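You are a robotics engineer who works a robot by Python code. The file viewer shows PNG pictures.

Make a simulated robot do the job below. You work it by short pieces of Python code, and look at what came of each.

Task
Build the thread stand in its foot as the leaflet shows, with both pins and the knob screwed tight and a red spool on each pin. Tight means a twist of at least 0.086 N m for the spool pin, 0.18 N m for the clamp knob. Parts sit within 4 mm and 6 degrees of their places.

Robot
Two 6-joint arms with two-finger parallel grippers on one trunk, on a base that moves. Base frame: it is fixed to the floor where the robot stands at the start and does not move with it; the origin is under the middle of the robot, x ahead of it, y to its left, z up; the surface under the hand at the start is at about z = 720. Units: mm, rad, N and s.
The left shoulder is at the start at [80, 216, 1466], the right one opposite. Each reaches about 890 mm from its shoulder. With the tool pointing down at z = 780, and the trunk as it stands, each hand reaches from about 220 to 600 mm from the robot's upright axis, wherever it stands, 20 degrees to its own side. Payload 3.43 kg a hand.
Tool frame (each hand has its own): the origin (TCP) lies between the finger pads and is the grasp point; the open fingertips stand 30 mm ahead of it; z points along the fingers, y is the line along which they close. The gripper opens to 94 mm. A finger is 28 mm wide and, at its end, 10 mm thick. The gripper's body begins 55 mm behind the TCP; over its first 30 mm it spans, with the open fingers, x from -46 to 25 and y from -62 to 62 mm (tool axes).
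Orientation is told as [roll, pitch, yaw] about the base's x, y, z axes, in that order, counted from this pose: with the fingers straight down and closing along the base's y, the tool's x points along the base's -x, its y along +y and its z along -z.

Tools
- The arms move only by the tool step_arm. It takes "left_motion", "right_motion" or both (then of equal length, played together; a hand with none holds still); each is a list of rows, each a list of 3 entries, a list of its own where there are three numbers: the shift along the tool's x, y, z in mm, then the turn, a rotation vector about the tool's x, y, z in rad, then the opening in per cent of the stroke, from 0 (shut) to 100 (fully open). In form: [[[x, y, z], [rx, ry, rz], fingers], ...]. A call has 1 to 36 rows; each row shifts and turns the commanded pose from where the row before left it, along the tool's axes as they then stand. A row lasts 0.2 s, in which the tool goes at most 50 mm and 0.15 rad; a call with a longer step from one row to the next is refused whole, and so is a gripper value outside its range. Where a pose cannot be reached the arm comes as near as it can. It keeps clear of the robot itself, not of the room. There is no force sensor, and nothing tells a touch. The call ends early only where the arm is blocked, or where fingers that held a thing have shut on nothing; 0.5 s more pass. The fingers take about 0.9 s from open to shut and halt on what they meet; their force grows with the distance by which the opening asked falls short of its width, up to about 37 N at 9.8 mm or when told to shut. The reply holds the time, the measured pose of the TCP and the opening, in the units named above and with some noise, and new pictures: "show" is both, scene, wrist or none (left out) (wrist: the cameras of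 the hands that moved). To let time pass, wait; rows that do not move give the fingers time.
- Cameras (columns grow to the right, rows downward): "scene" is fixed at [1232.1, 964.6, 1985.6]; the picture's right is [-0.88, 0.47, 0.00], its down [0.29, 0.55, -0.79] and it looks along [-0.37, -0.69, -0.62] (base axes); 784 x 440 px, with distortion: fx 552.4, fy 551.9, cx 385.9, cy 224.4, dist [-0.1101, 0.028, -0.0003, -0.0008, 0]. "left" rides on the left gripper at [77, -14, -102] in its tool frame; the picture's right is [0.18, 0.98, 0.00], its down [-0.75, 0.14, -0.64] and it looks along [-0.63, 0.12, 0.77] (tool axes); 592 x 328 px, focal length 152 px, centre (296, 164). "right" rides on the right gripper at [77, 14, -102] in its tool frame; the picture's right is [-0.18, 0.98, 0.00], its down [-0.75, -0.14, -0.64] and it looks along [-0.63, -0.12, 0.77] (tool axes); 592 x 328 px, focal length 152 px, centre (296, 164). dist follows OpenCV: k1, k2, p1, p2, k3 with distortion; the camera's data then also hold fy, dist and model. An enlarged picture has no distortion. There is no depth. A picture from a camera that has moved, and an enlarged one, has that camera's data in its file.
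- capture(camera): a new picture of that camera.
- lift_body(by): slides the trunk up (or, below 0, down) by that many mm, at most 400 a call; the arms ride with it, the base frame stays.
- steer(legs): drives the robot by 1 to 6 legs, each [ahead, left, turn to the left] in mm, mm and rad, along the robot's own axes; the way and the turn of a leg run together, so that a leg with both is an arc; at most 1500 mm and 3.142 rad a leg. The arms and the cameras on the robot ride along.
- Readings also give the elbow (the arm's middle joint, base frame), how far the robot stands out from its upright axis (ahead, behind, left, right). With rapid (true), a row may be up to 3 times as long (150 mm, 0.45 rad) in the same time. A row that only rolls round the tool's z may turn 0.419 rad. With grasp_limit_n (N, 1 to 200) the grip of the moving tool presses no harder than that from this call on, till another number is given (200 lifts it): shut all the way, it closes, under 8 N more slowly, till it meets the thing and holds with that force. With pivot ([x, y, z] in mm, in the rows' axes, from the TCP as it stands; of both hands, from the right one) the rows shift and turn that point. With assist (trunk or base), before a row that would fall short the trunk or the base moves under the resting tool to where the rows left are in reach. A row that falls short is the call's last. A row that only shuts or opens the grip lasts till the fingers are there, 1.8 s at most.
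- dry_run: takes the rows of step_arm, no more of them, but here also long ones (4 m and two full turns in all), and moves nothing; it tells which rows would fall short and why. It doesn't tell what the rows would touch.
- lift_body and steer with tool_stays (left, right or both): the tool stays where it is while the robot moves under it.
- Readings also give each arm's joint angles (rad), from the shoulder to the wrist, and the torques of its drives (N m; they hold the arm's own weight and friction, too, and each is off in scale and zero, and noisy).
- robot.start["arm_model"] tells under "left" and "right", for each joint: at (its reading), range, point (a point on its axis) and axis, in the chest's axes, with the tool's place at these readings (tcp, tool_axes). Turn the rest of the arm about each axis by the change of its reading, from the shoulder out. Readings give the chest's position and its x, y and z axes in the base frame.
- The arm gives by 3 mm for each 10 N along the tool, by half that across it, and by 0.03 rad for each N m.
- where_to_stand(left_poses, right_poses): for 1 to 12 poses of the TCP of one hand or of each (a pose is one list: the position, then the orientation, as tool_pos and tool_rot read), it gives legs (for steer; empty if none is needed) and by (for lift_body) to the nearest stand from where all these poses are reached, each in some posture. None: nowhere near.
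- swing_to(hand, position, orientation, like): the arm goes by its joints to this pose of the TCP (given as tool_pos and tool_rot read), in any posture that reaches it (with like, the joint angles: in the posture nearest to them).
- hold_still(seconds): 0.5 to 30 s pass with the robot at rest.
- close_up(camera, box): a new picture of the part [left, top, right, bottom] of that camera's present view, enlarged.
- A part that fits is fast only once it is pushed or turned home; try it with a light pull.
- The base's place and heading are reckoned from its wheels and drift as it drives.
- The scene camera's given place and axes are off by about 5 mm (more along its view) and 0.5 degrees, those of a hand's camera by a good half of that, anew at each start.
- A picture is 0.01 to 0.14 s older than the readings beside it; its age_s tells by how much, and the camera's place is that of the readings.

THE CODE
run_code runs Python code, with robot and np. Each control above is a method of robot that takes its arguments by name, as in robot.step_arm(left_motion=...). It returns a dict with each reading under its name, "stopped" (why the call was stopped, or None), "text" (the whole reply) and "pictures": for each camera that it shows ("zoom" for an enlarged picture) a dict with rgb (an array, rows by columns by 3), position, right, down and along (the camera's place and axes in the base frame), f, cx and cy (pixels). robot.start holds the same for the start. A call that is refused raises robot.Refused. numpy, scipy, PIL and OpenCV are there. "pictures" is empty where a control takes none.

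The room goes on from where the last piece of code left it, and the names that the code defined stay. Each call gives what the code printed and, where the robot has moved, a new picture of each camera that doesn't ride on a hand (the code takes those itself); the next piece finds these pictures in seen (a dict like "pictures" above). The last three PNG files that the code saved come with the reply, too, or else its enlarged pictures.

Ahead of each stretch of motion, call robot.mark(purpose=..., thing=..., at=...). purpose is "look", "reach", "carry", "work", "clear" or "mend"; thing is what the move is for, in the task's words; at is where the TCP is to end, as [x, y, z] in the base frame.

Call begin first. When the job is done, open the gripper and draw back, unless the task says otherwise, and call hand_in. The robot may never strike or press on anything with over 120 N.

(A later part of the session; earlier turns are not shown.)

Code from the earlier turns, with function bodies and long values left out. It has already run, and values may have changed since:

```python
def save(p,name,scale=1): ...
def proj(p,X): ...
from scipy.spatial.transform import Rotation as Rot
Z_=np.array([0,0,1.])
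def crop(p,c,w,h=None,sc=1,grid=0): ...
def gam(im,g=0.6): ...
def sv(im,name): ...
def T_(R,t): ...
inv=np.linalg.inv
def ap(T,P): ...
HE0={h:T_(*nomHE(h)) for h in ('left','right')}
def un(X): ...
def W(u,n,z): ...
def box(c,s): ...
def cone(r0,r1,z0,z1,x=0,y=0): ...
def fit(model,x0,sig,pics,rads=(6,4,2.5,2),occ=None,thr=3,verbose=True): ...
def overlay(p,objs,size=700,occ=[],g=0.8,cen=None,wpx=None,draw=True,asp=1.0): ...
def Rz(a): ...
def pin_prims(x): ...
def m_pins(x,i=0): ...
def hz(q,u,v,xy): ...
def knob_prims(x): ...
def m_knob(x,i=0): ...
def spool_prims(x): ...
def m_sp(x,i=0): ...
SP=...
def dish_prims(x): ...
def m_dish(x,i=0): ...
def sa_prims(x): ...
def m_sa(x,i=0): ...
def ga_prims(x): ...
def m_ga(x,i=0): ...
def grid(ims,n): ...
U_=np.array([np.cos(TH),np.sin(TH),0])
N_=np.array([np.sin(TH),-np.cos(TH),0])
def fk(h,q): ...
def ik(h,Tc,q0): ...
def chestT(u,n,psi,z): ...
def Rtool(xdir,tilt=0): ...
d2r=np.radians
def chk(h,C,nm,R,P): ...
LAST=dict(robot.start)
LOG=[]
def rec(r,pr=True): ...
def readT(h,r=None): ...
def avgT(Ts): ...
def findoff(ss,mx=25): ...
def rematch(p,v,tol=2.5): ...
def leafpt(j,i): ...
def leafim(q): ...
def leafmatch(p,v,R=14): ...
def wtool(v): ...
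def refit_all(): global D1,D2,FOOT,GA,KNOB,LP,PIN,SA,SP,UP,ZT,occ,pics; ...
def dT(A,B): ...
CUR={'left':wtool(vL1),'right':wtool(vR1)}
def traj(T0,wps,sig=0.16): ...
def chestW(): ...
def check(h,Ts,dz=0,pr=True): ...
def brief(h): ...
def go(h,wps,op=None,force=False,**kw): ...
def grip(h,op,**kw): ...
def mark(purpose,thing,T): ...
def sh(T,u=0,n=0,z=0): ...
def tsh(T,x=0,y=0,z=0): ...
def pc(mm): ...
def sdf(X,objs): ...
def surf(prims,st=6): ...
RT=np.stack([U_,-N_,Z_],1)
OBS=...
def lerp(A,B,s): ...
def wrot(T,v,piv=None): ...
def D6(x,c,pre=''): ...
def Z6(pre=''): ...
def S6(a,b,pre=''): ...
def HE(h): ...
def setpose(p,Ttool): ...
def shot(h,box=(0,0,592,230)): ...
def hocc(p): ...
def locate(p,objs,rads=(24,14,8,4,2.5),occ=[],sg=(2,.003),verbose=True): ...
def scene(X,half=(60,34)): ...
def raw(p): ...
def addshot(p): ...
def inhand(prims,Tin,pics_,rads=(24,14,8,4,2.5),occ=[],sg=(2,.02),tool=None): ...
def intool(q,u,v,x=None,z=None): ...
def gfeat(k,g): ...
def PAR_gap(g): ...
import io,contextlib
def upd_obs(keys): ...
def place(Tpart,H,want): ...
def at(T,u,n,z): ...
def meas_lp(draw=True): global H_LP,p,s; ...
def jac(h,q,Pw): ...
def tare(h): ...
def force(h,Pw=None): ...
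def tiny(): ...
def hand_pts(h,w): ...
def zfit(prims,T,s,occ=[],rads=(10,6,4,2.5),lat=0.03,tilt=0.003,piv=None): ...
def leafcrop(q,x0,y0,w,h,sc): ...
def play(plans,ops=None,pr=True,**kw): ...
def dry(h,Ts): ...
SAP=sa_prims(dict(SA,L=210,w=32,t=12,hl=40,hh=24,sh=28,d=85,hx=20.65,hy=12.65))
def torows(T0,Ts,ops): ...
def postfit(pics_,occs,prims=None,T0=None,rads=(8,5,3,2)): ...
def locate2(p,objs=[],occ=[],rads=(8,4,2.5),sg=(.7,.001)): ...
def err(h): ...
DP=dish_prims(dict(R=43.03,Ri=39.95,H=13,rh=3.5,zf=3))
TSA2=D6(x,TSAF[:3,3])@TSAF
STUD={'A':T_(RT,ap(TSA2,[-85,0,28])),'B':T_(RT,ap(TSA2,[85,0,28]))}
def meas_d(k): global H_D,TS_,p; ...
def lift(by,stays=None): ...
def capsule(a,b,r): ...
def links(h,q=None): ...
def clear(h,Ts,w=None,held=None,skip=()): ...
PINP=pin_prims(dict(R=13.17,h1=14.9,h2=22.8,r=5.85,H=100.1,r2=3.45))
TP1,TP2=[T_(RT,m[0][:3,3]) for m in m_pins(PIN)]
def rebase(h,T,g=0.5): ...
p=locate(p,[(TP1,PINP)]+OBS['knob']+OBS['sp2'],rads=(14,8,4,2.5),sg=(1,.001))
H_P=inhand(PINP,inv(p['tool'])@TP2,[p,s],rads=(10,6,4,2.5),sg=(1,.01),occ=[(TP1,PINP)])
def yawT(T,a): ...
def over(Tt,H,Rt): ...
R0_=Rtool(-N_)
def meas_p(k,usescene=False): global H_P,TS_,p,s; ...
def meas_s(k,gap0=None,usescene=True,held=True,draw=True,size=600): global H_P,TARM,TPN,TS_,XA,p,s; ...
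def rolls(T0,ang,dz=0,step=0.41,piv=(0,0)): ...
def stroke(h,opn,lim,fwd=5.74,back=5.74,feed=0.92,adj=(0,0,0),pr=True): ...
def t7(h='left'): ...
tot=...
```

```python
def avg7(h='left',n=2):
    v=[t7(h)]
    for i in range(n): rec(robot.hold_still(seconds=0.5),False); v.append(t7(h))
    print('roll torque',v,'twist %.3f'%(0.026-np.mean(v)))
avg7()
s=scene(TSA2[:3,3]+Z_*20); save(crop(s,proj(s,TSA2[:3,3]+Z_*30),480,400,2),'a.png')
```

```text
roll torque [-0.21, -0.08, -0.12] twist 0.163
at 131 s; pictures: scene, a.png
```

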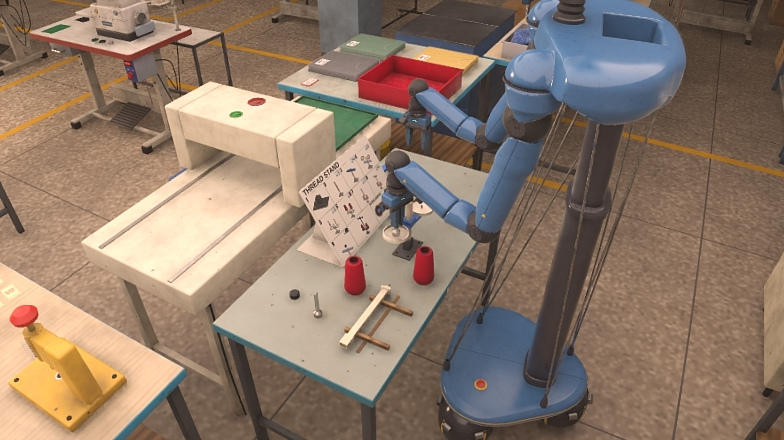

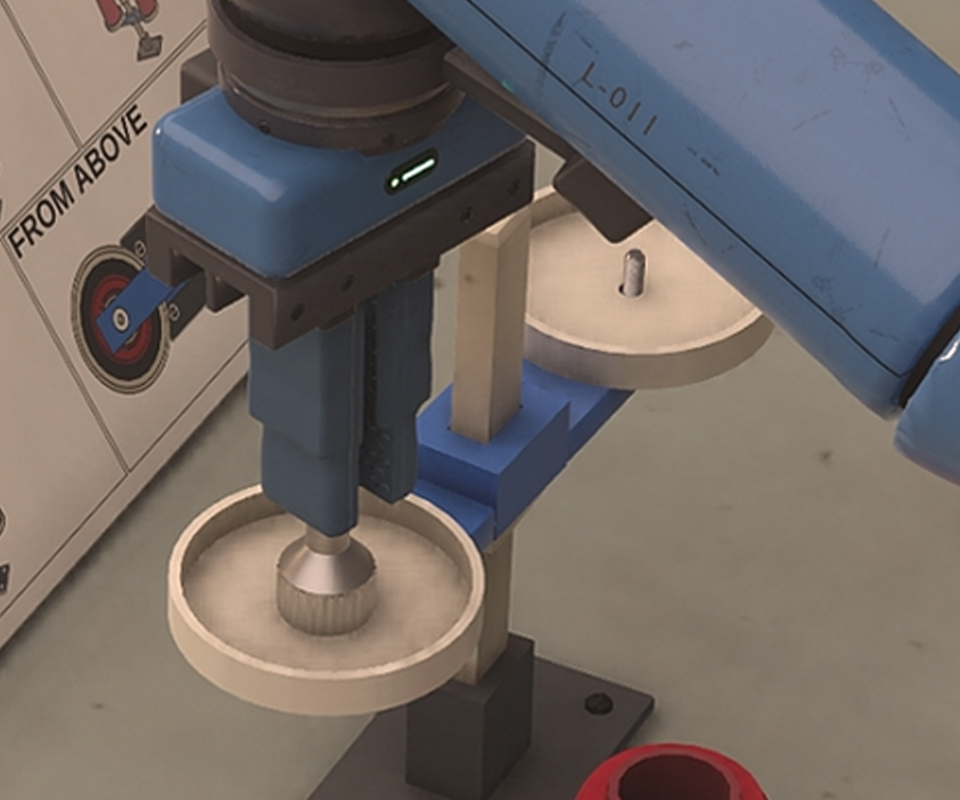

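```python
mark('work','first spool pin',CUR['left'])
pb=shot('left',(250,95,348,149))
play({'left':[CUR['left']]+rolls(CUR['left'],0.42,0.05,step=0.14,piv=(-3.8,0))},{'left':0},grasp_limit_n=200)
avg7(n=1)
meas_s('B',held=False,size=450)
sv(np.hstack([gam(crop(q,proj(q,ap(q['tool'],[2,0,62])),200,150,3.5)['rgb'],1.2) for q in(pb,p)]),'b.png')
```

```text
left t 132.8 at [319.7 504.8 917.9] read-cmd [ 1.8 -0.  -0.1] [-0.003  0.002  0.001] w 11.0 q [-0.363, 0.101, 0.0, 1.843, -0.002, -1.941, -0.545] tau [-0.69, 10.23, 0.55, 7.14, 0.59, -0.15, -0.14] zc 1396.4
roll torque [-0.14, -0.08] twist 0.136
 arm [-1.2967 -0.9992  0.4286 -0.0199 -0.0116 -0.0681] stud moved [-1.16  4.24 -0.5 ] 
 pin vs stud [  0.04   0.33 -12.73] pin axis [ 0.0104 -0.0186] pin in hand [-5.96  0.1  72.23] seen-cmd [ 2.3181 -0.6215 -1.2375 -0.0037  0.0014  0.0022]
at 133 s; pictures: scene, a.png, b.png
```

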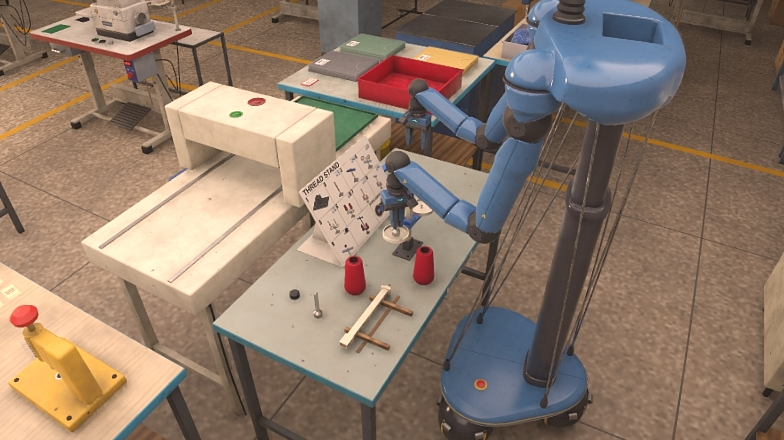

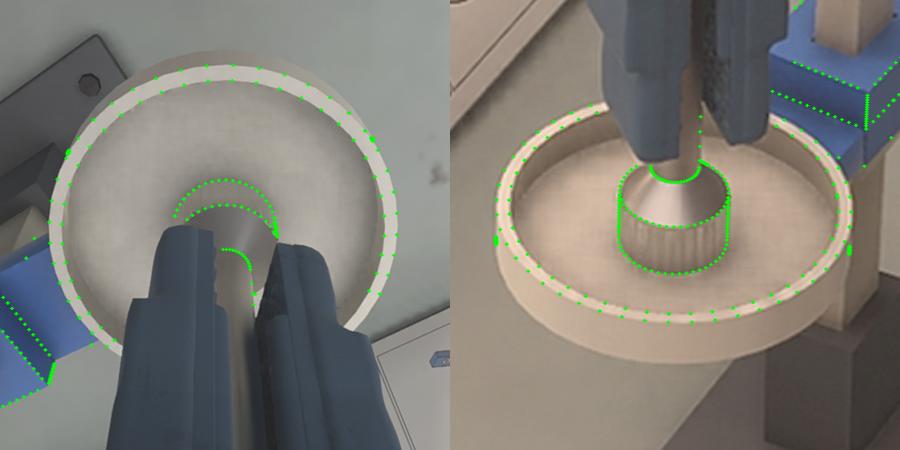

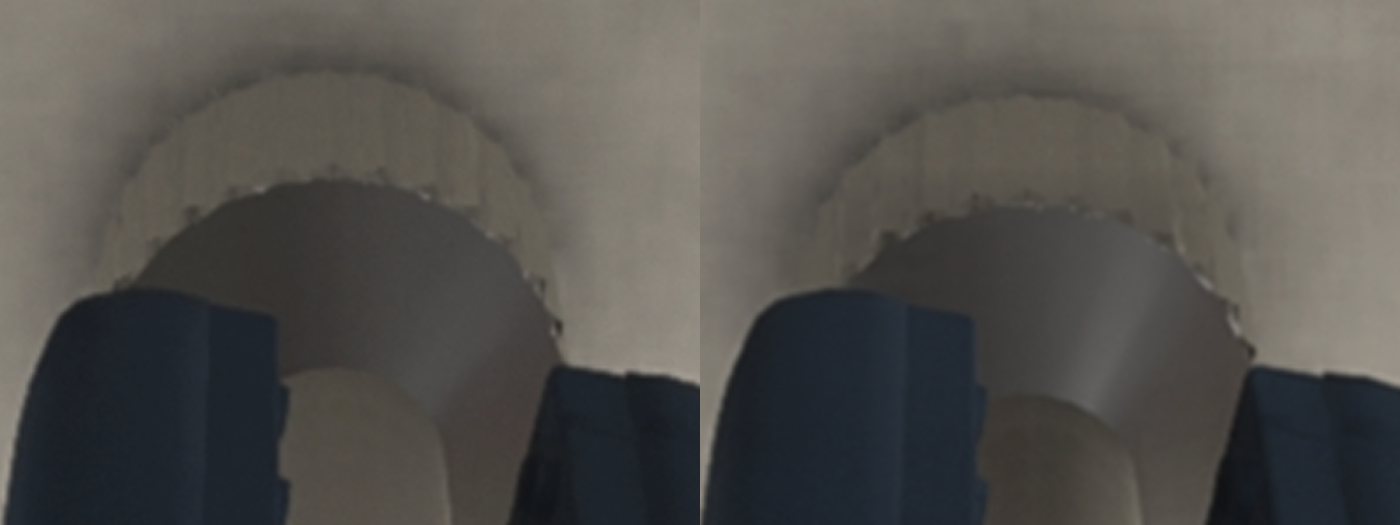

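```python
OBS['pB']=[(TPN,PINP)]
CUR['left']=T_(CUR['left'][:3,:3],p['tool'][:3,3]-W(1,0,0)); U0=CUR['left']
q=ik('left',inv(chestW())@over(STUD['A'],H_P,R0_),LAST['left_joint angles'])[0]; aA=2.88-q[6]
a0=Rot.from_matrix(U0[:3,:3]@R0_.T).as_rotvec()[2]; a1=a0+1.25; print(a0,a1,aA)
G_P=T_(Rz(a1)@R0_,TP1[:3,3]+Z_*76); pre=sh(G_P,z=70)
A=sh(tsh(U0,x=32),z=4)
Ts=traj(U0,[(A,90),(at(lerp(A,pre,.25),410,500,925),200),(sh(pre,u=-15,z=25),220),(pre,100)])
ok=check('left',Ts+[G_P]); clear('left',Ts,36); clear('left',[G_P],36)
if ok and dry('left',Ts):
    mark('clear','first spool pin',A); grip('left',pc(36))
    mark('reach','second spool pin',G_P); play({'left':Ts})
    p=shot('left',(0,0,592,215)); p=locate(p,[(TP1,PINP)]+OBS['knob']+OBS['up'],rads=(24,14,8,4,2.5),sg=(1,.001)); PP=p
    sv(overlay(p,[(TP1,PINP)]+OBS['knob'],500,hocc(p)),'a.png')
    s=scene(TSA2[:3,3]+Z_*20); save(crop(s,proj(s,TSA2[:3,3]+Z_*30),480,400,1.5),'b.png')
```

```text
-0.7369850825592279 0.5130149174407721 2.3040664140574103
left 16 rows: err 0.0 margin 0.03 maxstep 0.39 minelbow 0.61 elbowz 1036 min|q6| 1.26 end [ 0.32  0.65  0.    0.61 -0.   -1.26  0.03]
left hand {'pin1': (23, 14), 'sp2': (32, 9), 'lp': (44, 0), 'sa': (34, 0), 'dB': (32, 0), 'pB': (11, 0)}
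  arm {}
left hand {'table': (46, 0), 'pin1': (12, 0)}
  arm {}
every row is in reach
left t 134.0 at [321.1 504.1 916.6] read-cmd [-0.8  0.3 -0.5] [ 0.005 -0.004  0.   ] w 36.4 q [-0.361, 0.105, 0.0, 1.838, 0.003, -1.946, -0.545] tau [0.41, 11.34, 0.54, 7.24, 0.04, -0.1, -0.09] zc 1396.4
left t 137.5 at [647.4 605.5 864.7] read-cmd [-0.3  0.2 -0. ] [ 0.003 -0.     0.001] w 36.4 q [0.314, 0.562, 0.0, 0.995, 0.0, -1.559, 0.03] tau [0.23, 17.85, -0.05, 7.93, -0.06, -0.16, -0.02] zc 1396.4
tx=-1.37(0.07)  ty=-0.45(0.05)  tz=0.94(0.05)  rx=0.0005(0.0003)  ry=0.0013(0.0005)  rz=-0.0013(0.0002)
   n, inliers: [(525, 413)]
left seen-read [ 1.3932  0.3699 -0.942  -0.0011  0.0008  0.0013] seen-cmd [ 0.6528  0.7361 -1.5933  0.0011  0.0003  0.0027]
at 137 s; pictures: scene, a.png, b.png
```

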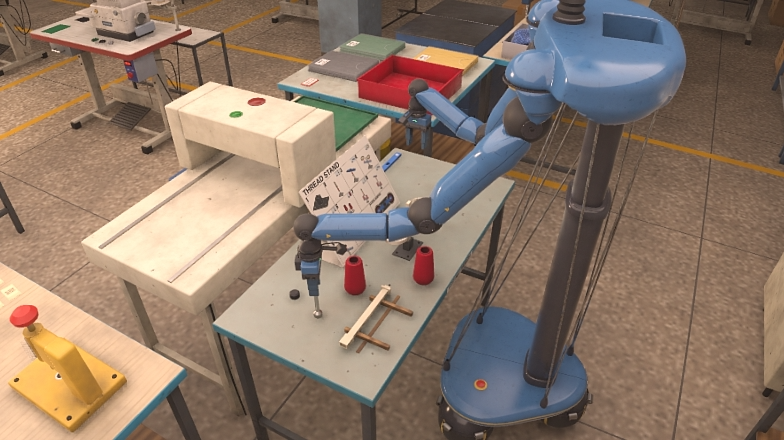

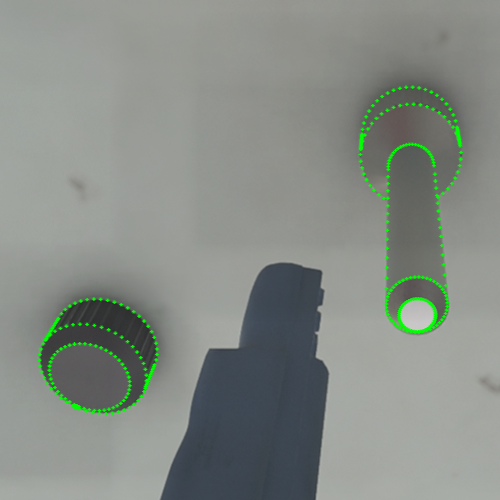

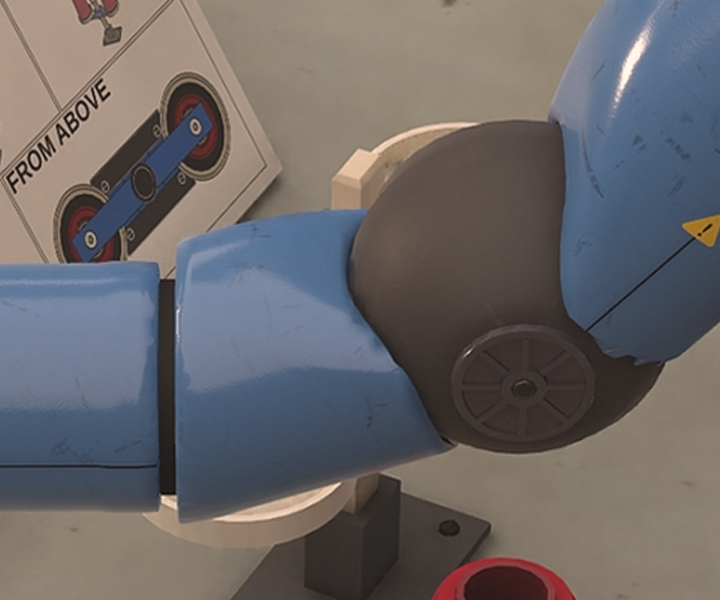

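```python
rebase('left',PP['tool'])
go('left',[(G_P,90)]); grip('left',0,grasp_limit_n=25)
p=shot('left',(0,0,592,215)); p=locate(p,OBS['knob']+OBS['up'],rads=(14,8,4,2.5),sg=(1,.001)); PP=p
s=scene(TP1[:3,3]+Z_*40)
H_P=inhand(PINP,inv(p['tool'])@TP1,[p,s],rads=(10,6,4,2.5),sg=(1,.01)); print(H_P)
rebase('left',PP['tool']); del OBS['pin1']
s=scene(TSA2[:3,3]+Z_*20); DA=TARM@inv(TSA2)
sv(overlay(s,[(TARM,SAP),(DA@sh(STUD['B'],z=-16),DP),(DA@sh(STUD['B'],z=-13),PINP)],700),'a.png')
TA=DA@STUD['A']; print(dT(STUD['A'],TA))
PRE=over(sh(TA,z=5),H_P,Rz(aA)@R0_); U0=CUR['left']
def Ra(f): return Rz(a1+(aA-a1)*f)@R0_
Ts=traj(U0,[(sh(U0,z=25),90),(T_(Ra(.25),W(600,600,945)),200),(T_(Ra(.7),W(330,590,955)),220),(T_(Ra(.92),W(190,582,955)),220),(sh(PRE,u=3,n=10,z=12),150),(PRE,40)])
ok=check('left',Ts); clear('left',Ts,12,(H_P,PINP)); dry('left',Ts)
```

```text
left t 139.1 at [647.4 605.5 794.7] read-cmd [-0.4 -1.1 -0.2] [ 0.003 -0.     0.001] w 36.4 q [0.314, 0.646, 0.0, 0.625, -0.002, -1.272, 0.028] tau [-0.18, 18.54, 0.78, 7.71, 0.01, -0.16, 0.07] zc 1396.4
left t 140.9 at [647.4 605.5 794.7] read-cmd [-0.6 -0.6 -0.6] [ 0.005 -0.001  0.001] w 11.3 q [0.314, 0.653, 0.0, 0.611, -0.002, -1.267, 0.03] tau [-0.12, 18.61, 0.68, 6.7, -0.02, -0.13, 0.05] zc 1396.4
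tx=-1.07(0.06)  ty=-0.04(0.08)  tz=-0.67(0.03)  rx=0.0006(0.0005)  ry=0.0004(0.0008)  rz=-0.0004(0.0003)
   n, inliers: [(307, 265)]
left seen-read [ 0.9173  0.5493  0.6726 -0.0007  0.      0.0004] seen-cmd [ 0.3211  0.027   0.2606  0.0044 -0.0018  0.0025]
tx=0.29(0.09)  ty=0.15(0.04)  tz=0.25(0.10)  rx=0.0005(0.0007)  ry=0.0016(0.0013)  rz=-0.0000(0.0100)
   n, inliers: [(121, 71), (119, 112)]
in-hand change (part axes) [0.24 0.06 0.25] [ 0.0013  0.001  -0.    ]
[[-0.493   0.8701  0.0031 -0.2402]
 [ 0.8701  0.493   0.0009 -0.0727]
 [-0.0008  0.0031 -1.     76.0135]
 [ 0.      0.      0.      1.    ]]
[-0.7448 -7.3361  1.343  -0.0199 -0.0116 -0.0681]
left 22 rows: err 0.0 margin 0.03 maxstep 0.22 minelbow 0.62 elbowz 1058 min|q6| 1.27 end [-0.76  0.28  0.    1.68  0.   -1.96  2.89]
left hand {'table': (47, 0), 'lp': (46, 17), 'sa': (54, 21), 'dA': (55, 21), 'pB': (52, 12)}
  held {'table': (2, 0), 'sp2': (31, 8), 'lp': (51, 16), 'sa': (8, 21), 'dA': (9, 21), 'dB': (38, 12), 'pB': (58, 12)}
  arm {}
every row is in reach
at 141 s; pictures: scene, a.png
```

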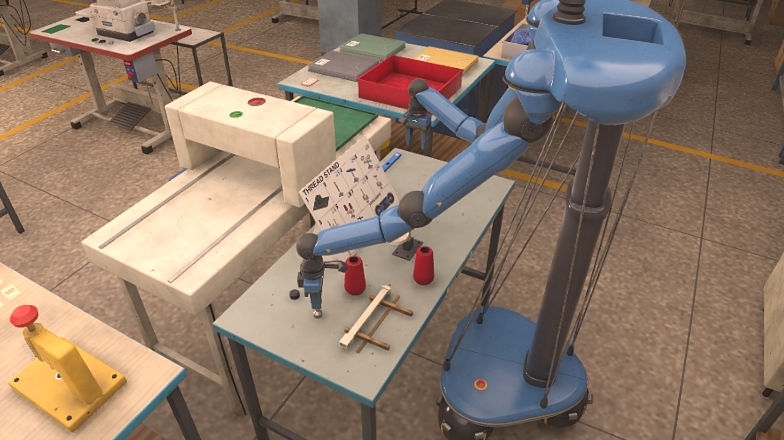

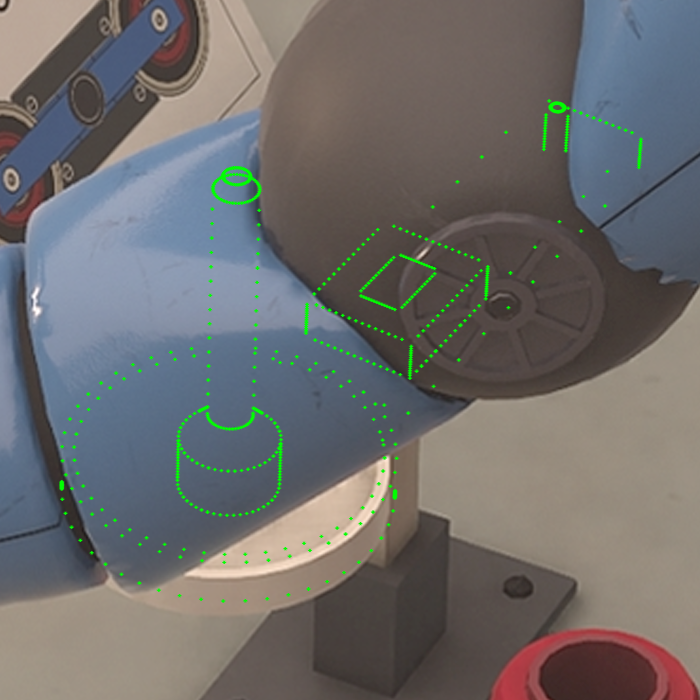

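```python
PRE=over(sh(lerp(STUD['A'],TA,.5),z=6),H_P,Rz(aA)@R0_)
Ts=traj(U0,[(sh(U0,z=25),90),(T_(Ra(.25),W(600,600,945)),200),(T_(Ra(.7),W(330,590,955)),220),(T_(Ra(.92),W(190,582,955)),220),(sh(PRE,u=3,n=10,z=12),150),(PRE,40)])
mark('carry','second spool pin',PRE); play({'left':Ts})
XA=dict(Z6(),dx=0,dy=0,ex=0,ey=0); XA['rz']=-0.035
def meas_s(k,usescene=True,held=True,draw=True,size=600,wide=False):
    global p,s,TS_,TPN,XA,H_P,TARM
    with contextlib.redirect_stdout(io.StringIO()): p=locate2(shot('left',(0,0,592,215)))
    c=TSA2[:3,3]; s=scene(c+Z_*35); TP0=p['tool']@H_P if held else TPN; cp=TP0[:3,3]
    dp=DP[:2]+[cone(43,43,0,3)]; k2='B'
    def mod(x,i):
        D=D6(x,c); TPx=D6(x,cp,'p')@TP0 if held else D@T_(np.eye(3),[0,0,x['ptz']-11])@STUD[k]
        return [(D@TSA2,SAP[:2]+SAP[3:]),(D@T_(np.eye(3),[x['dx'],x['dy'],-16])@STUD[k],dp),(D@T_(np.eye(3),[x['ex'],x['ey'],-16])@STUD[k2],dp),(D@sh(STUD[k2],z=x['bz']),PINP),(TPx,PINP)]
    oc=OBS['lp']+hocc(p); oc2=oc+links('left')+[(p['tool']@HE0['left'],[box([0,0,-14],[36,34,40])])]
    x=fit(mod,dict(XA,bz=-13,**Z6('p')),dict(tx=1.5,ty=1.5,tz=.5,rx=.02,ry=.02,rz=.04,dx=.3,dy=.3,ex=.3,ey=.3,bz=.5,ptx=.4,pty=.4,ptz=2,prx=.01,pry=.01),[p,s][:1+usescene],rads=(24,16,12,8,6,4,2.5),occ=[oc,oc2],verbose=False)
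    XA={q:x[q] for q in XA}; TS_=D6(x,c)@STUD[k]; TPN=mod(x,0)[-1][0]; TARM=D6(x,c)@TSA2
    print(' arm',dT(TSA2,TARM),'stud moved',dT(STUD[k],TS_)[:3].round(2),'pin B z %.2f'%x['bz'],'\n pin vs stud',dT(TS_,TPN)[:3].round(2),'pin axis',un(TPN[:3,2])[:2],'pin in hand',(inv(p['tool'])@TPN)[:3,3].round(2),'seen-cmd',dT(CUR['left'],p['tool']))
    if draw: sv(np.hstack([overlay(p,mod(x,0),size,oc,cen=cp,wpx=1200 if wide else 560),overlay(s,mod(x,0),size,oc2,cen=c+Z_*40,wpx=420)]),'a.png')
meas_s('A',wide=True,size=750)
```

```text
left t 145.9 at [148.8 500.6 940.2] read-cmd [-1.5 -1.8  1.1] [ 0.    -0.001 -0.002] w 11.2 q [-0.759, 0.284, 0.0, 1.676, 0.0, -1.958, 2.887] tau [-0.05, 14.37, 0.24, 7.92, -0.03, -0.06, 0.06] zc 1396.4
 arm [ 1.2949  0.5185  0.676  -0.0037 -0.0439 -0.0501] stud moved [ 2.72 -3.82  4.37] pin B z -12.85 
 pin vs stud [-4.43 -2.08  2.54] pin axis [-0.0022  0.0005] pin in hand [-0.43  0.03 76.15] seen-cmd [-1.3115 -2.1141  0.3696 -0.0011 -0.0013 -0.0032]
at 146 s; pictures: scene, a.png
```

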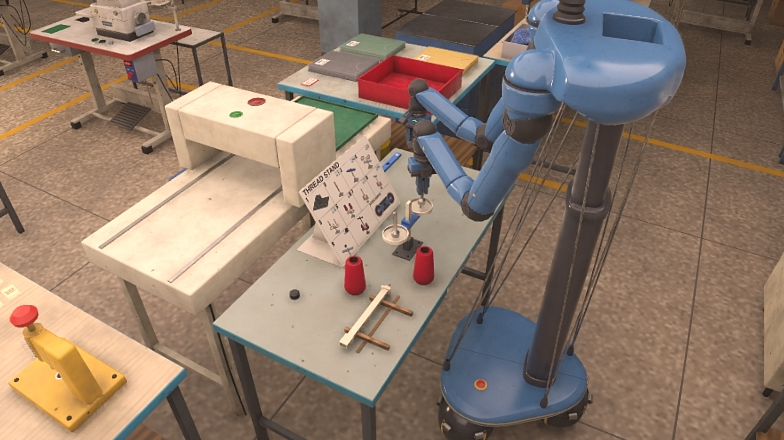

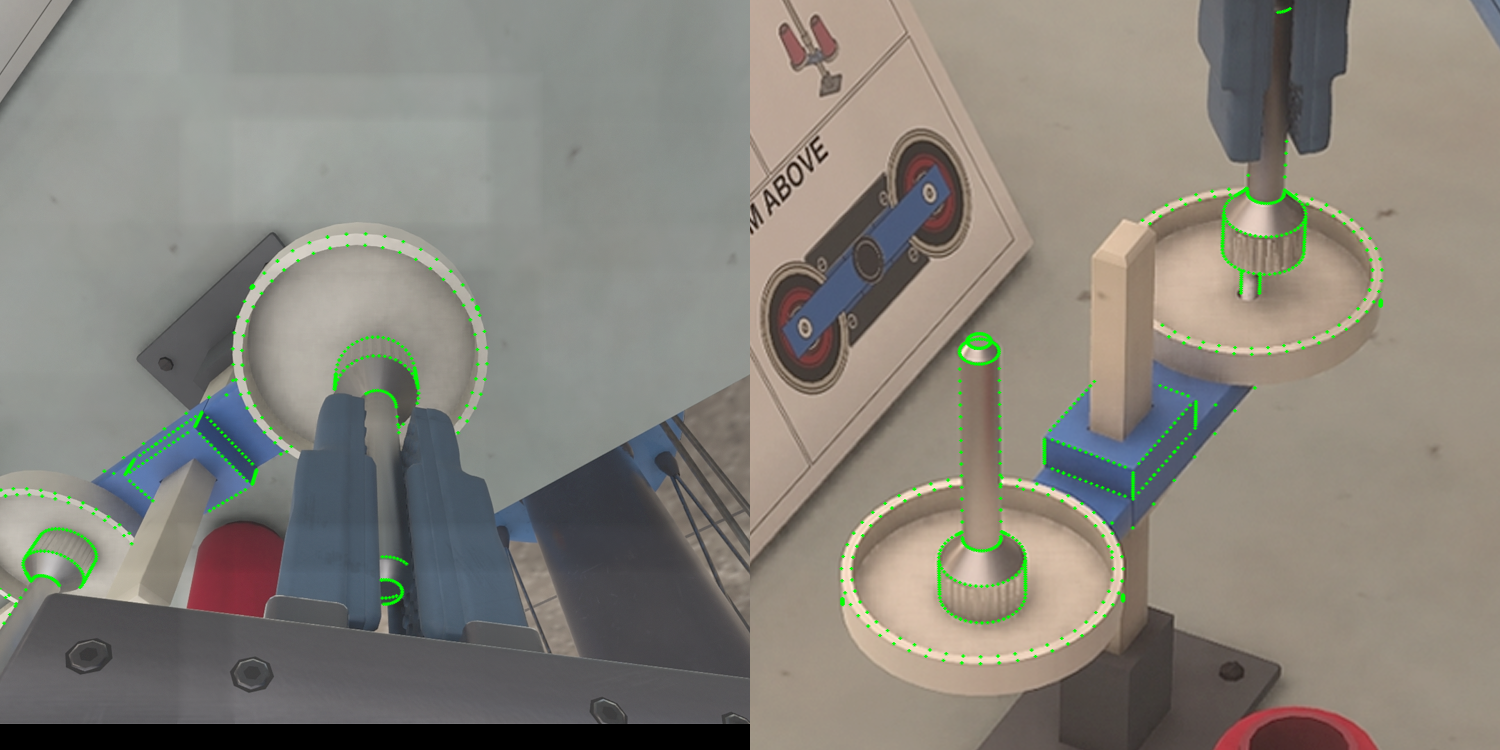

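```python
d=dT(TS_,TPN)[:3]; tare('left'); rebase('left',p['tool'])
go('left',[(sh(CUR['left'],u=-d[0],n=-d[1],z=-0.7),15)])
meas_s('A')
```

```text
left t 147.1 at [151.9 500.5 939.9] read-cmd [0.4 0.  0.3] [ 0.001 -0.001 -0.   ] w 11.2 q [-0.749, 0.283, 0.0, 1.677, 0.0, -1.958, 2.876] tau [-0.31, 14.42, 0.84, 8.16, 0.0, -0.04, 0.01] zc 1396.4
 arm [ 1.3493  0.5317  0.7267 -0.003  -0.044  -0.0492] stud moved [ 2.77 -3.71  4.43] pin B z -12.86 
 pin vs stud [-0.21 -0.14  2.19] pin axis [-0.0016  0.0022] pin in hand [-0.42  0.12 76.05] seen-cmd [-0.0937  0.0493  0.3136 -0.0004 -0.0006 -0.0014]
at 147 s; pictures: scene, a.png
```

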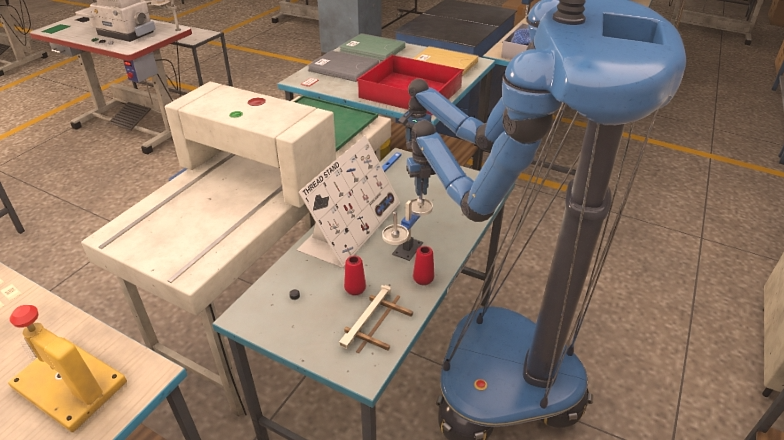

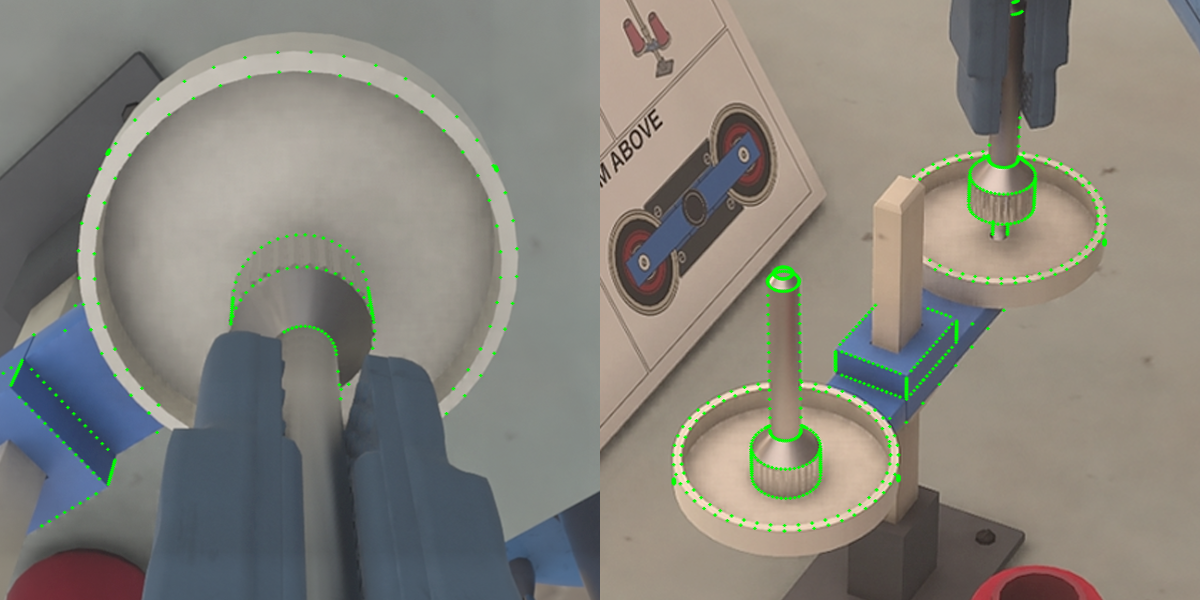

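```python
U0=CUR['left']; d0=dT(STUD['A'],TPN)[:3]; print(d0)
go('left',[(sh(U0,u=0.1,n=0.1,z=-9),12),(sh(U0,u=-d0[0],n=-d0[1]-1,z=-d0[2]-11.5),12)]); force('left')
XA.update(rx=0,ry=0,rz=-.02,tx=0,ty=0,tz=0.3); meas_s('A')
```

```text
[ 2.5642 -3.8472  6.6173]
left t 149.4 at [149.3 503.4 921.8] read-cmd [ 0.1 -0.3  2.6] [-0.  0. -0.] w 11.3 q [-0.75, 0.283, 0.0, 1.627, -0.002, -1.908, 2.878] tau [0.78, 10.59, 0.8, 5.34, -0.47, -0.23, 0.02] zc 1396.4
force by hand (u,n,z) [ 2.1  0.5 -7.8]
 arm [ 0.5329  0.3379  0.2662 -0.0022  0.0056 -0.019 ] stud moved [ 0.4  -1.34 -0.21] pin B z -12.96 
 pin vs stud [-0.08  0.24 -8.89] pin axis [-0.0061  0.0004] pin in hand [-0.68 -0.11 76.12] seen-cmd [-0.1846 -0.1661  2.7755 -0.0018  0.0001 -0.0016]
at 149 s; pictures: scene, a.png
```

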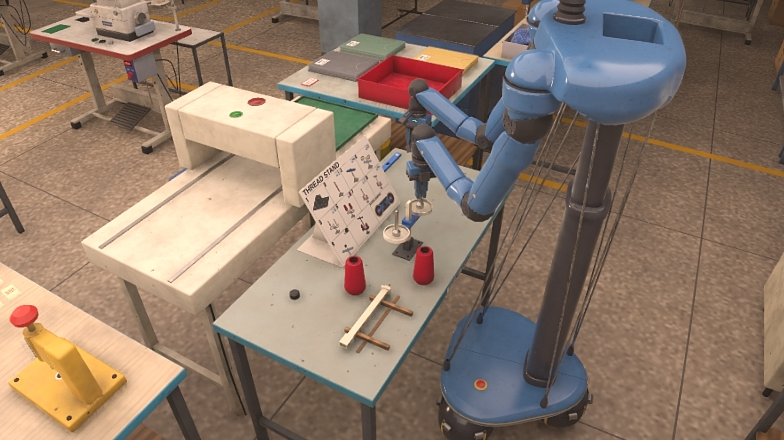

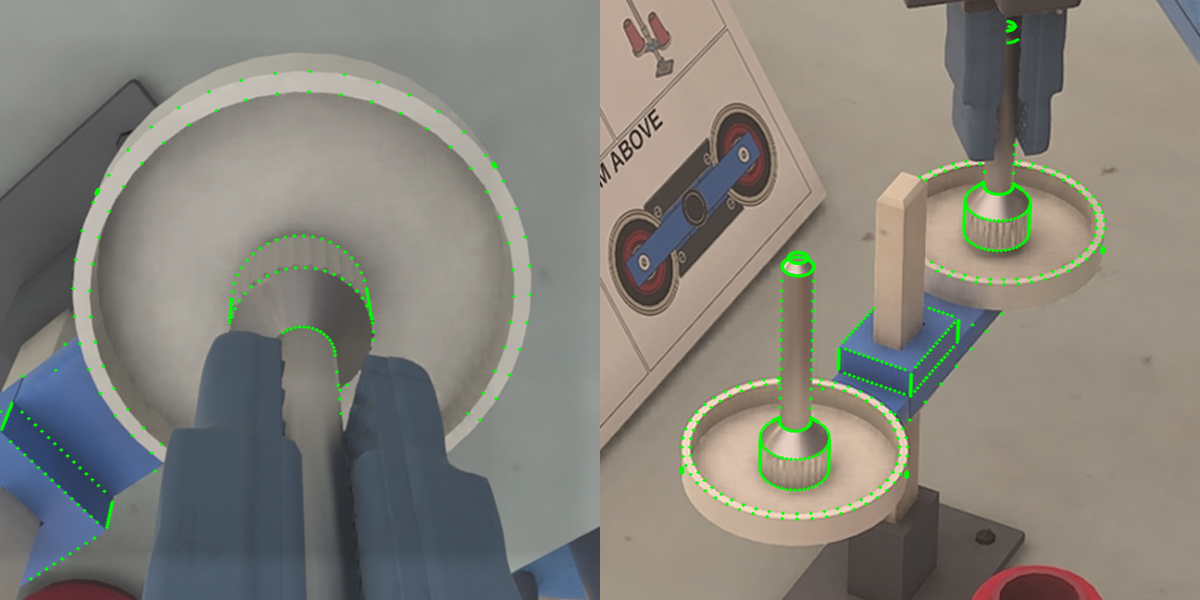

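```python
OBS['pB']=[(sh(STUD['B'],z=-13),PINP)]
Ts=rolls(CUR['left'],5.74); check('left',Ts); clear('left',Ts,26)
mark('work','second spool pin',Ts[-1])
play({'left':Ts}); force('left')
stroke('left',26,25,adj=(0.3,0.5,0.5),feed=1.0); force('left'); meas_s('A',held=False)
```

```text
left 16 rows: err 0.0 margin 0.11 maxstep 0.38 minelbow 1.62 elbowz 1059 min|q6| 1.90 end [-0.75  0.28  0.    1.62  0.   -1.9  -2.86]
left hand {'lp': (43, 7), 'sa': (36, 10), 'dA': (37, 5)}
  arm {}
left t 153.0 at [149.3 503.4 921.8] read-cmd [-1.5 -0.5  1.9] [-0.005  0.003 -0.001] w 11.2 q [-0.75, 0.281, 0.0, 1.627, -0.005, -1.904, -2.861] tau [0.77, 11.49, 0.28, 6.93, -0.06, 0.09, -0.01] zc 1396.4
force by hand (u,n,z) [ 0.2  0.8 -5.3]
left t 161.7 at [149.6 503.9 921.3] read-cmd [-0.2 -0.6  0.7] [ 0.002  0.    -0.007] w 11.4 q [-0.749, 0.281, 0.0, 1.616, 0.0, -1.899, -2.866] tau [0.42, 12.33, 0.71, 7.5, -0.08, -0.28, 0.02] zc 1396.4
force by hand (u,n,z) [ 0.9 -0.6 -2.1]
 arm [ 0.2705  0.4944  0.2222 -0.0005  0.0002 -0.0252] stud moved [ 0.3  -1.66  0.21] pin B z -12.99 
 pin vs stud [  0.     0.01 -10.64] pin axis [-0.0002 -0.0005] pin in hand [-0.84 -0.11 73.68] seen-cmd [-0.2776 -0.6151 -0.4888  0.0008  0.0002 -0.0058]
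at 162 s; pictures: scene, a.png
```

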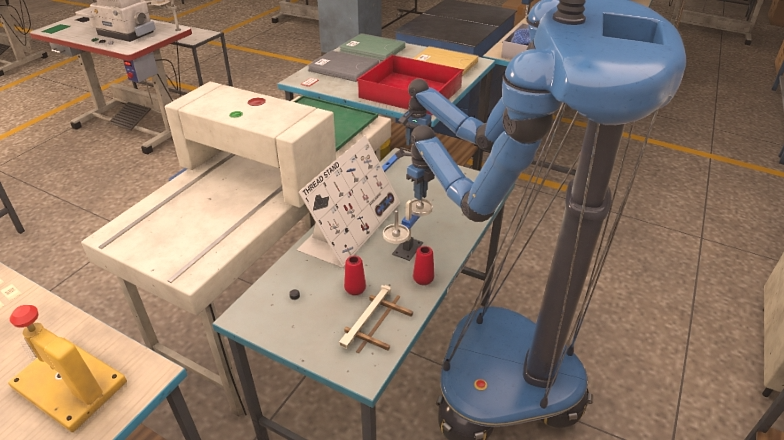

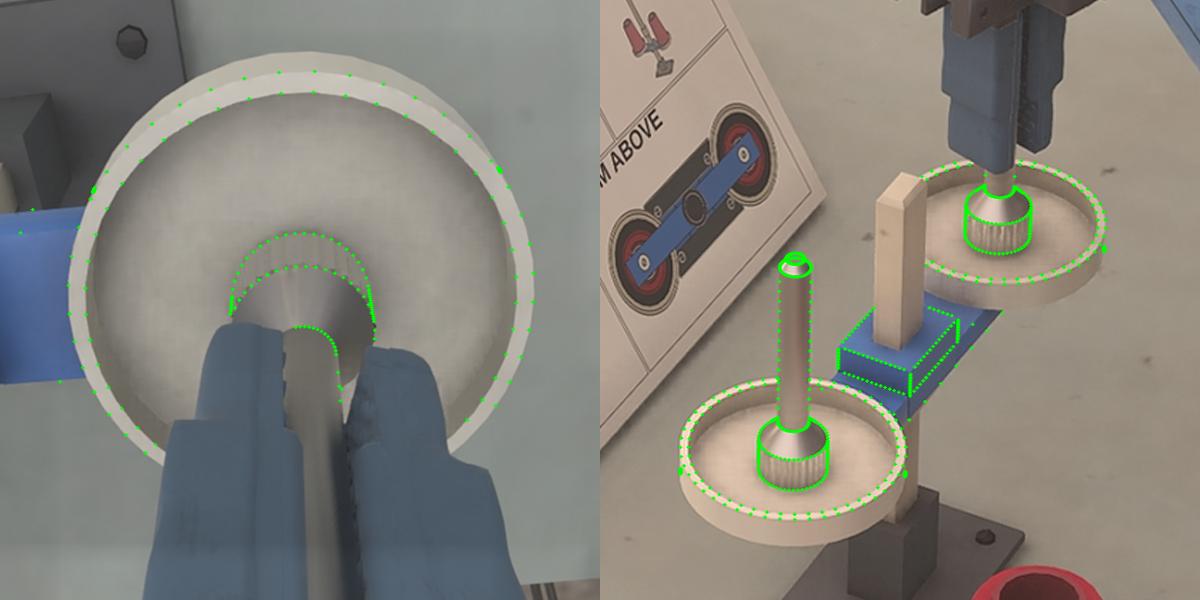

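```python
mark('work','second spool pin',sh(CUR['left'],z=-1))
stroke('left',26,25,adj=(0.2,0,0.8),feed=1.0)
stroke('left',26,25,adj=(0,0,0.8),feed=1.0)
stroke('left',26,200,fwd=2.8,feed=0.5,adj=(0,-1.0,0.8)); avg7(n=1)
XA['rz']=-0.055; meas_s('A',held=False); pA,sA,TA1=p,s,TPN
```

```text
left t 170.8 at [149.8 503.9 921.1] read-cmd [-0.6 -0.7  1. ] [ 0.002  0.003 -0.001] w 11.4 q [-0.749, 0.283, 0.0, 1.614, 0.0, -1.901, -2.862] tau [0.38, 13.51, 0.62, 6.99, -0.09, 0.02, -0.01] zc 1396.4
left t 179.7 at [149.8 503.9 920.9] read-cmd [ 0.2 -0.8  1.5] [ 0.001  0.001 -0.001] w 11.4 q [-0.747, 0.279, 0.0, 1.62, 0.002, -1.899, -2.864] tau [0.22, 13.01, 0.27, 7.69, -0.18, -0.21, 0.08] zc 1396.4
left t 186.7 at [149.8 502.9 921.2] read-cmd [-1.1 -1.2  2.5] [-0.    -0.002  0.008] w 11.1 q [-0.75, 0.276, 0.0, 1.63, 0.003, -1.902, 0.091] tau [0.86, 13.16, 0.21, 7.17, -0.39, -0.12, -0.33] zc 1396.4
roll torque [-0.33, -0.21] twist 0.296
 arm [ 0.3467  1.5093  0.176   0.0129  0.0023 -0.0835] stud moved [ 0.57 -5.23  0.03] pin B z -12.94 
 pin vs stud [  0.04  -0.16 -12.64] pin axis [-0.0028  0.0128] pin in hand [ 3.09 -0.02 77.8 ] seen-cmd [-0.9913 -1.4788  1.5588 -0.0003 -0.0031  0.0087]
at 187 s; pictures: scene, a.png
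```

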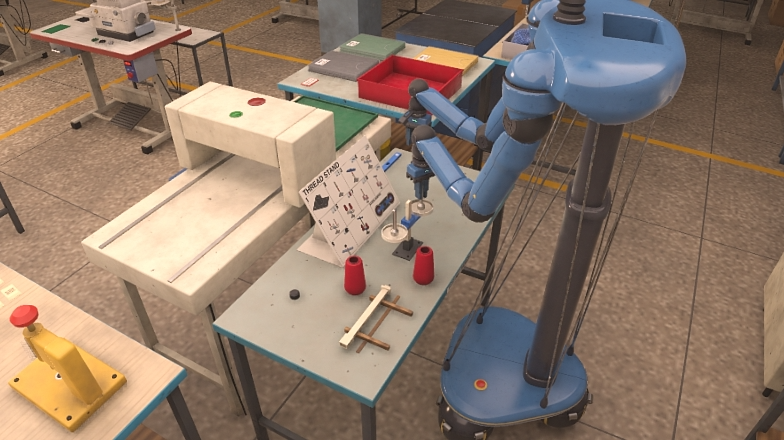

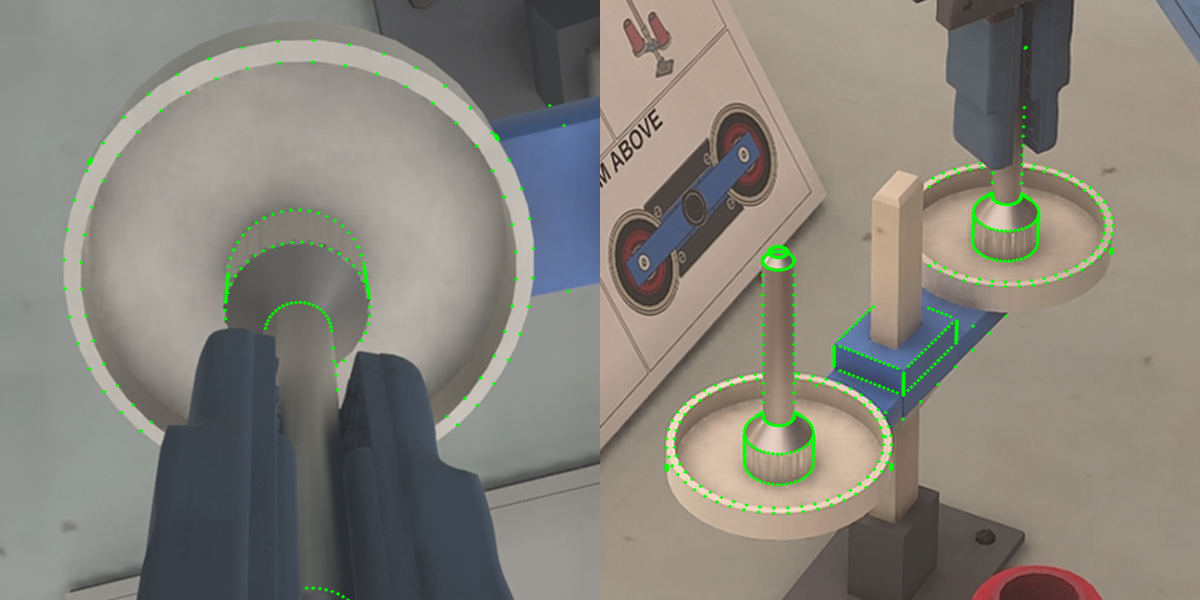

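```python
Dfix=TSA2@inv(TARM); Tfix=Dfix@p['tool']; print(dT(CUR['left'],Tfix))
pin0=TPN[:3,3]; d=dT(STUD['A'],TS_)
Tfix=sh(wrot(p['tool'],Z_*(-d[5]),pin0),u=-d[0],n=-d[1],z=-0.8); Tfix=wrot(Tfix,-U_*0.006,STUD['A'][:3,3]); print(dT(CUR['left'],Tfix))
mark('work','spool arm',Tfix); go('left',[(Tfix,15)]); force('left')
XA.update(rx=0,ry=0,rz=0,tx=0,ty=0); meas_s('A',held=False)
```

```text
[-1.2396  2.9838  1.5609 -0.0134 -0.0054  0.0922]
[-1.3391  3.4484  0.7732 -0.0065 -0.0033  0.0922]
left t 188.3 at [148.5 506.3 922. ] read-cmd [-0.9  0.2  1.5] [-0.004  0.001  0.   ] w 11.0 q [-0.749, 0.281, 0.0, 1.621, -0.003, -1.892, 0.171] tau [-0.06, 13.19, 0.38, 7.32, 0.05, -0.24, 0.15] zc 1396.4
force by hand (u,n,z) [ 0.2 -0.8 -1.6]
 arm [-0.0269 -0.6492  0.2106  0.0037  0.0022  0.001 ] stud moved [-0.09 -0.47  0.03] pin B z -12.92 
 pin vs stud [  0.03  -0.05 -12.65] pin axis [-0.0022  0.0037] pin in hand [ 3.1  -0.   77.82] seen-cmd [-0.126  -0.7047  0.8154 -0.0035  0.0002  0.0006]
at 188 s; pictures: scene, a.png
```

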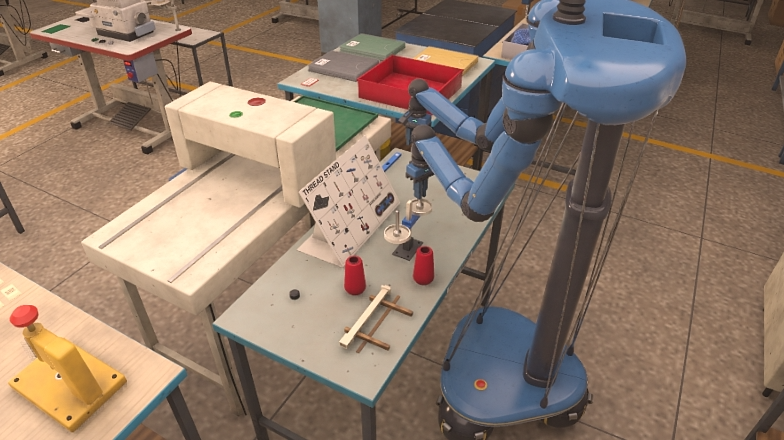

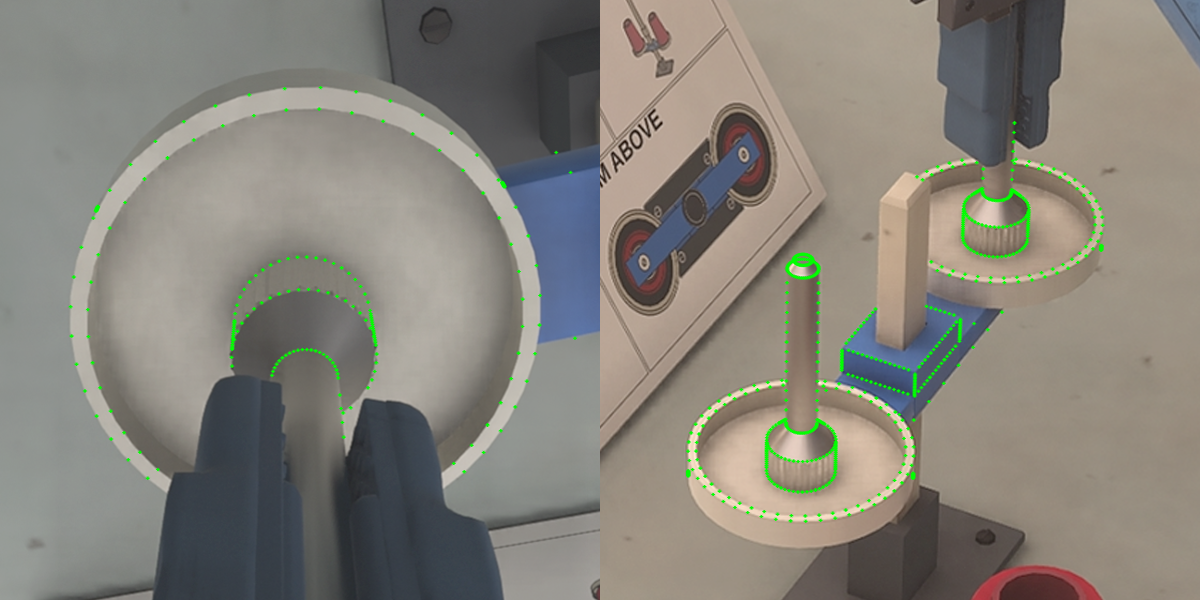

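```python
rebase('left',p['tool'])
OBS['pA']=[(sh(STUD['A'],z=-13),PINP)]
mark('clear','second spool pin',sh(CUR['left'],z=74)); grip('left',pc(36)); lift(74)
SPP=spool_prims(SP); TS1,TS2=[T_(RT,m[0][:3,3]) for m in m_sp(SP)]
RS=Rtool(0.3*U_-0.95*N_,d2r(-25))
def gsp(TS): return tsh(T_(RS,TS[:3,3]+Z_*85),z=-26)
G_S=gsp(TS1); pre=sh(G_S,z=70); U0=CUR['left']
Ts=traj(U0,[(at(lerp(U0,pre,.45),240,430,985),200),(sh(pre,u=-12,z=45),200),(pre,120)])
ok=check('left',Ts+[G_S]); clear('left',Ts,84); clear('left',[lerp(pre,G_S,.5),G_S],84)
if ok and dry('left',Ts):
    mark('reach','first red spool',G_S); play({'left':Ts},{'left':pc(84)})
    p=locate2(shot('left',(0,0,592,215))); PP=p
    x=fit(lambda x,i:[(D6(x,TS1[:3,3])@TS1,SPP)],Z6(),dict(tx=2,ty=2),[p],rads=(14,8,4),occ=[hocc(p)])
    s=scene(TSA2[:3,3]+Z_*35)
    def stand(x,i=0):
        D=D6(x,TSA2[:3,3]); dp=DP[:2]+[cone(43,43,0,3)]
        return [(D@TSA2,SAP[:2])]+[(D@sh(STUD[k],z=-16),dp) for k in 'AB']+[(D@sh(STUD[k],z=x['z'+k]),PINP) for k in 'AB']
    x=fit(stand,dict(Z6(),zA=-13,zB=-13),dict(tx=1,ty=1,tz=.1,rx=.01,ry=.01,rz=.03,zA=1,zB=1),[s],occ=[OBS['lp']+hocc(p)])
    sv(np.hstack([overlay(p,[(TS1,SPP)],600,hocc(p)),overlay(s,stand(x),600,OBS['lp'])]),'a.png')
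```

```text
left t 189.1 at [148.3 505.6 922.8] read-cmd [-0.8  1.   0.3] [-0.002  0.001  0.   ] w 36.0 q [-0.749, 0.283, 0.0, 1.62, -0.003, -1.89, 0.171] tau [0.09, 14.32, 0.23, 7.64, 0.04, -0.06, 0.07] zc 1396.4
trunk 74.0
left t 190.6 at [148.3 505.6 996.8] read-cmd [-1.2 -0.4 -0.4] [-0.001  0.002  0.   ] w 36.0 q [-0.75, 0.281, 0.0, 1.621, -0.003, -1.892, 0.173] tau [0.12, 13.89, 0.36, 7.83, 0.06, -0.16, 0.05] zc 1471.1
right t 190.6 at [-120.  650. 1019.] read-cmd [-0.9  0.4 -1.3] [-0.004  0.004  0.001] w 51.8 q [0.37, 0.325, 0.0, 1.628, 0.0, -1.955, 1.374] tau [0.14, 15.24, 0.15, 7.51, 0.03, -0.06, 0.0] zc 1471.1
left 12 rows: err 0.0 margin 0.12 maxstep 0.26 minelbow 1.63 elbowz 1107 min|q6| 0.89 end [-0.28 -0.46  0.    1.77  0.11 -0.89 -0.25]
left hand {'sp1': (29, 10), 'lp': (39, 2), 'pB': (45, 4), 'pA': (34, 1)}
  arm {}
left hand {'sp1': (12, 1)}
  arm {}
every row is in reach
left t 193.0 at [349.4 379.6 897.2] read-cmd [ 0.9 -1.   0.8] [ 0.006 -0.001 -0.005] w 84.4 q [-0.272, -0.51, 0.0, 2.032, 0.101, -1.101, -0.236] tau [-0.46, 0.57, 0.29, 7.85, 0.05, 0.49, 0.05] zc 1471.1
left spots,leaf (21, 1) rms 0.46 seen-read [ 0.9085  0.0244 -0.1657 -0.0007 -0.0001  0.0002] seen-cmd [ 1.5484 -1.2138  0.3233  0.0062 -0.0013 -0.0043]
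tx=0.13(0.03)  ty=-0.33(0.04)
   n, inliers: [(161, 101)]
tx=-0.17(0.09)  ty=0.08(0.14)  tz=0.0102(0.0985)  rx=0.0013(0.0010)  ry=-0.0033(0.0007)  rz=-0.0007(0.0005)  zA=-12.50(0.11)  zB=-13.44(0.13)
   n, inliers: [(795, 732)]
at 193 s; pictures: scene, a.png
```

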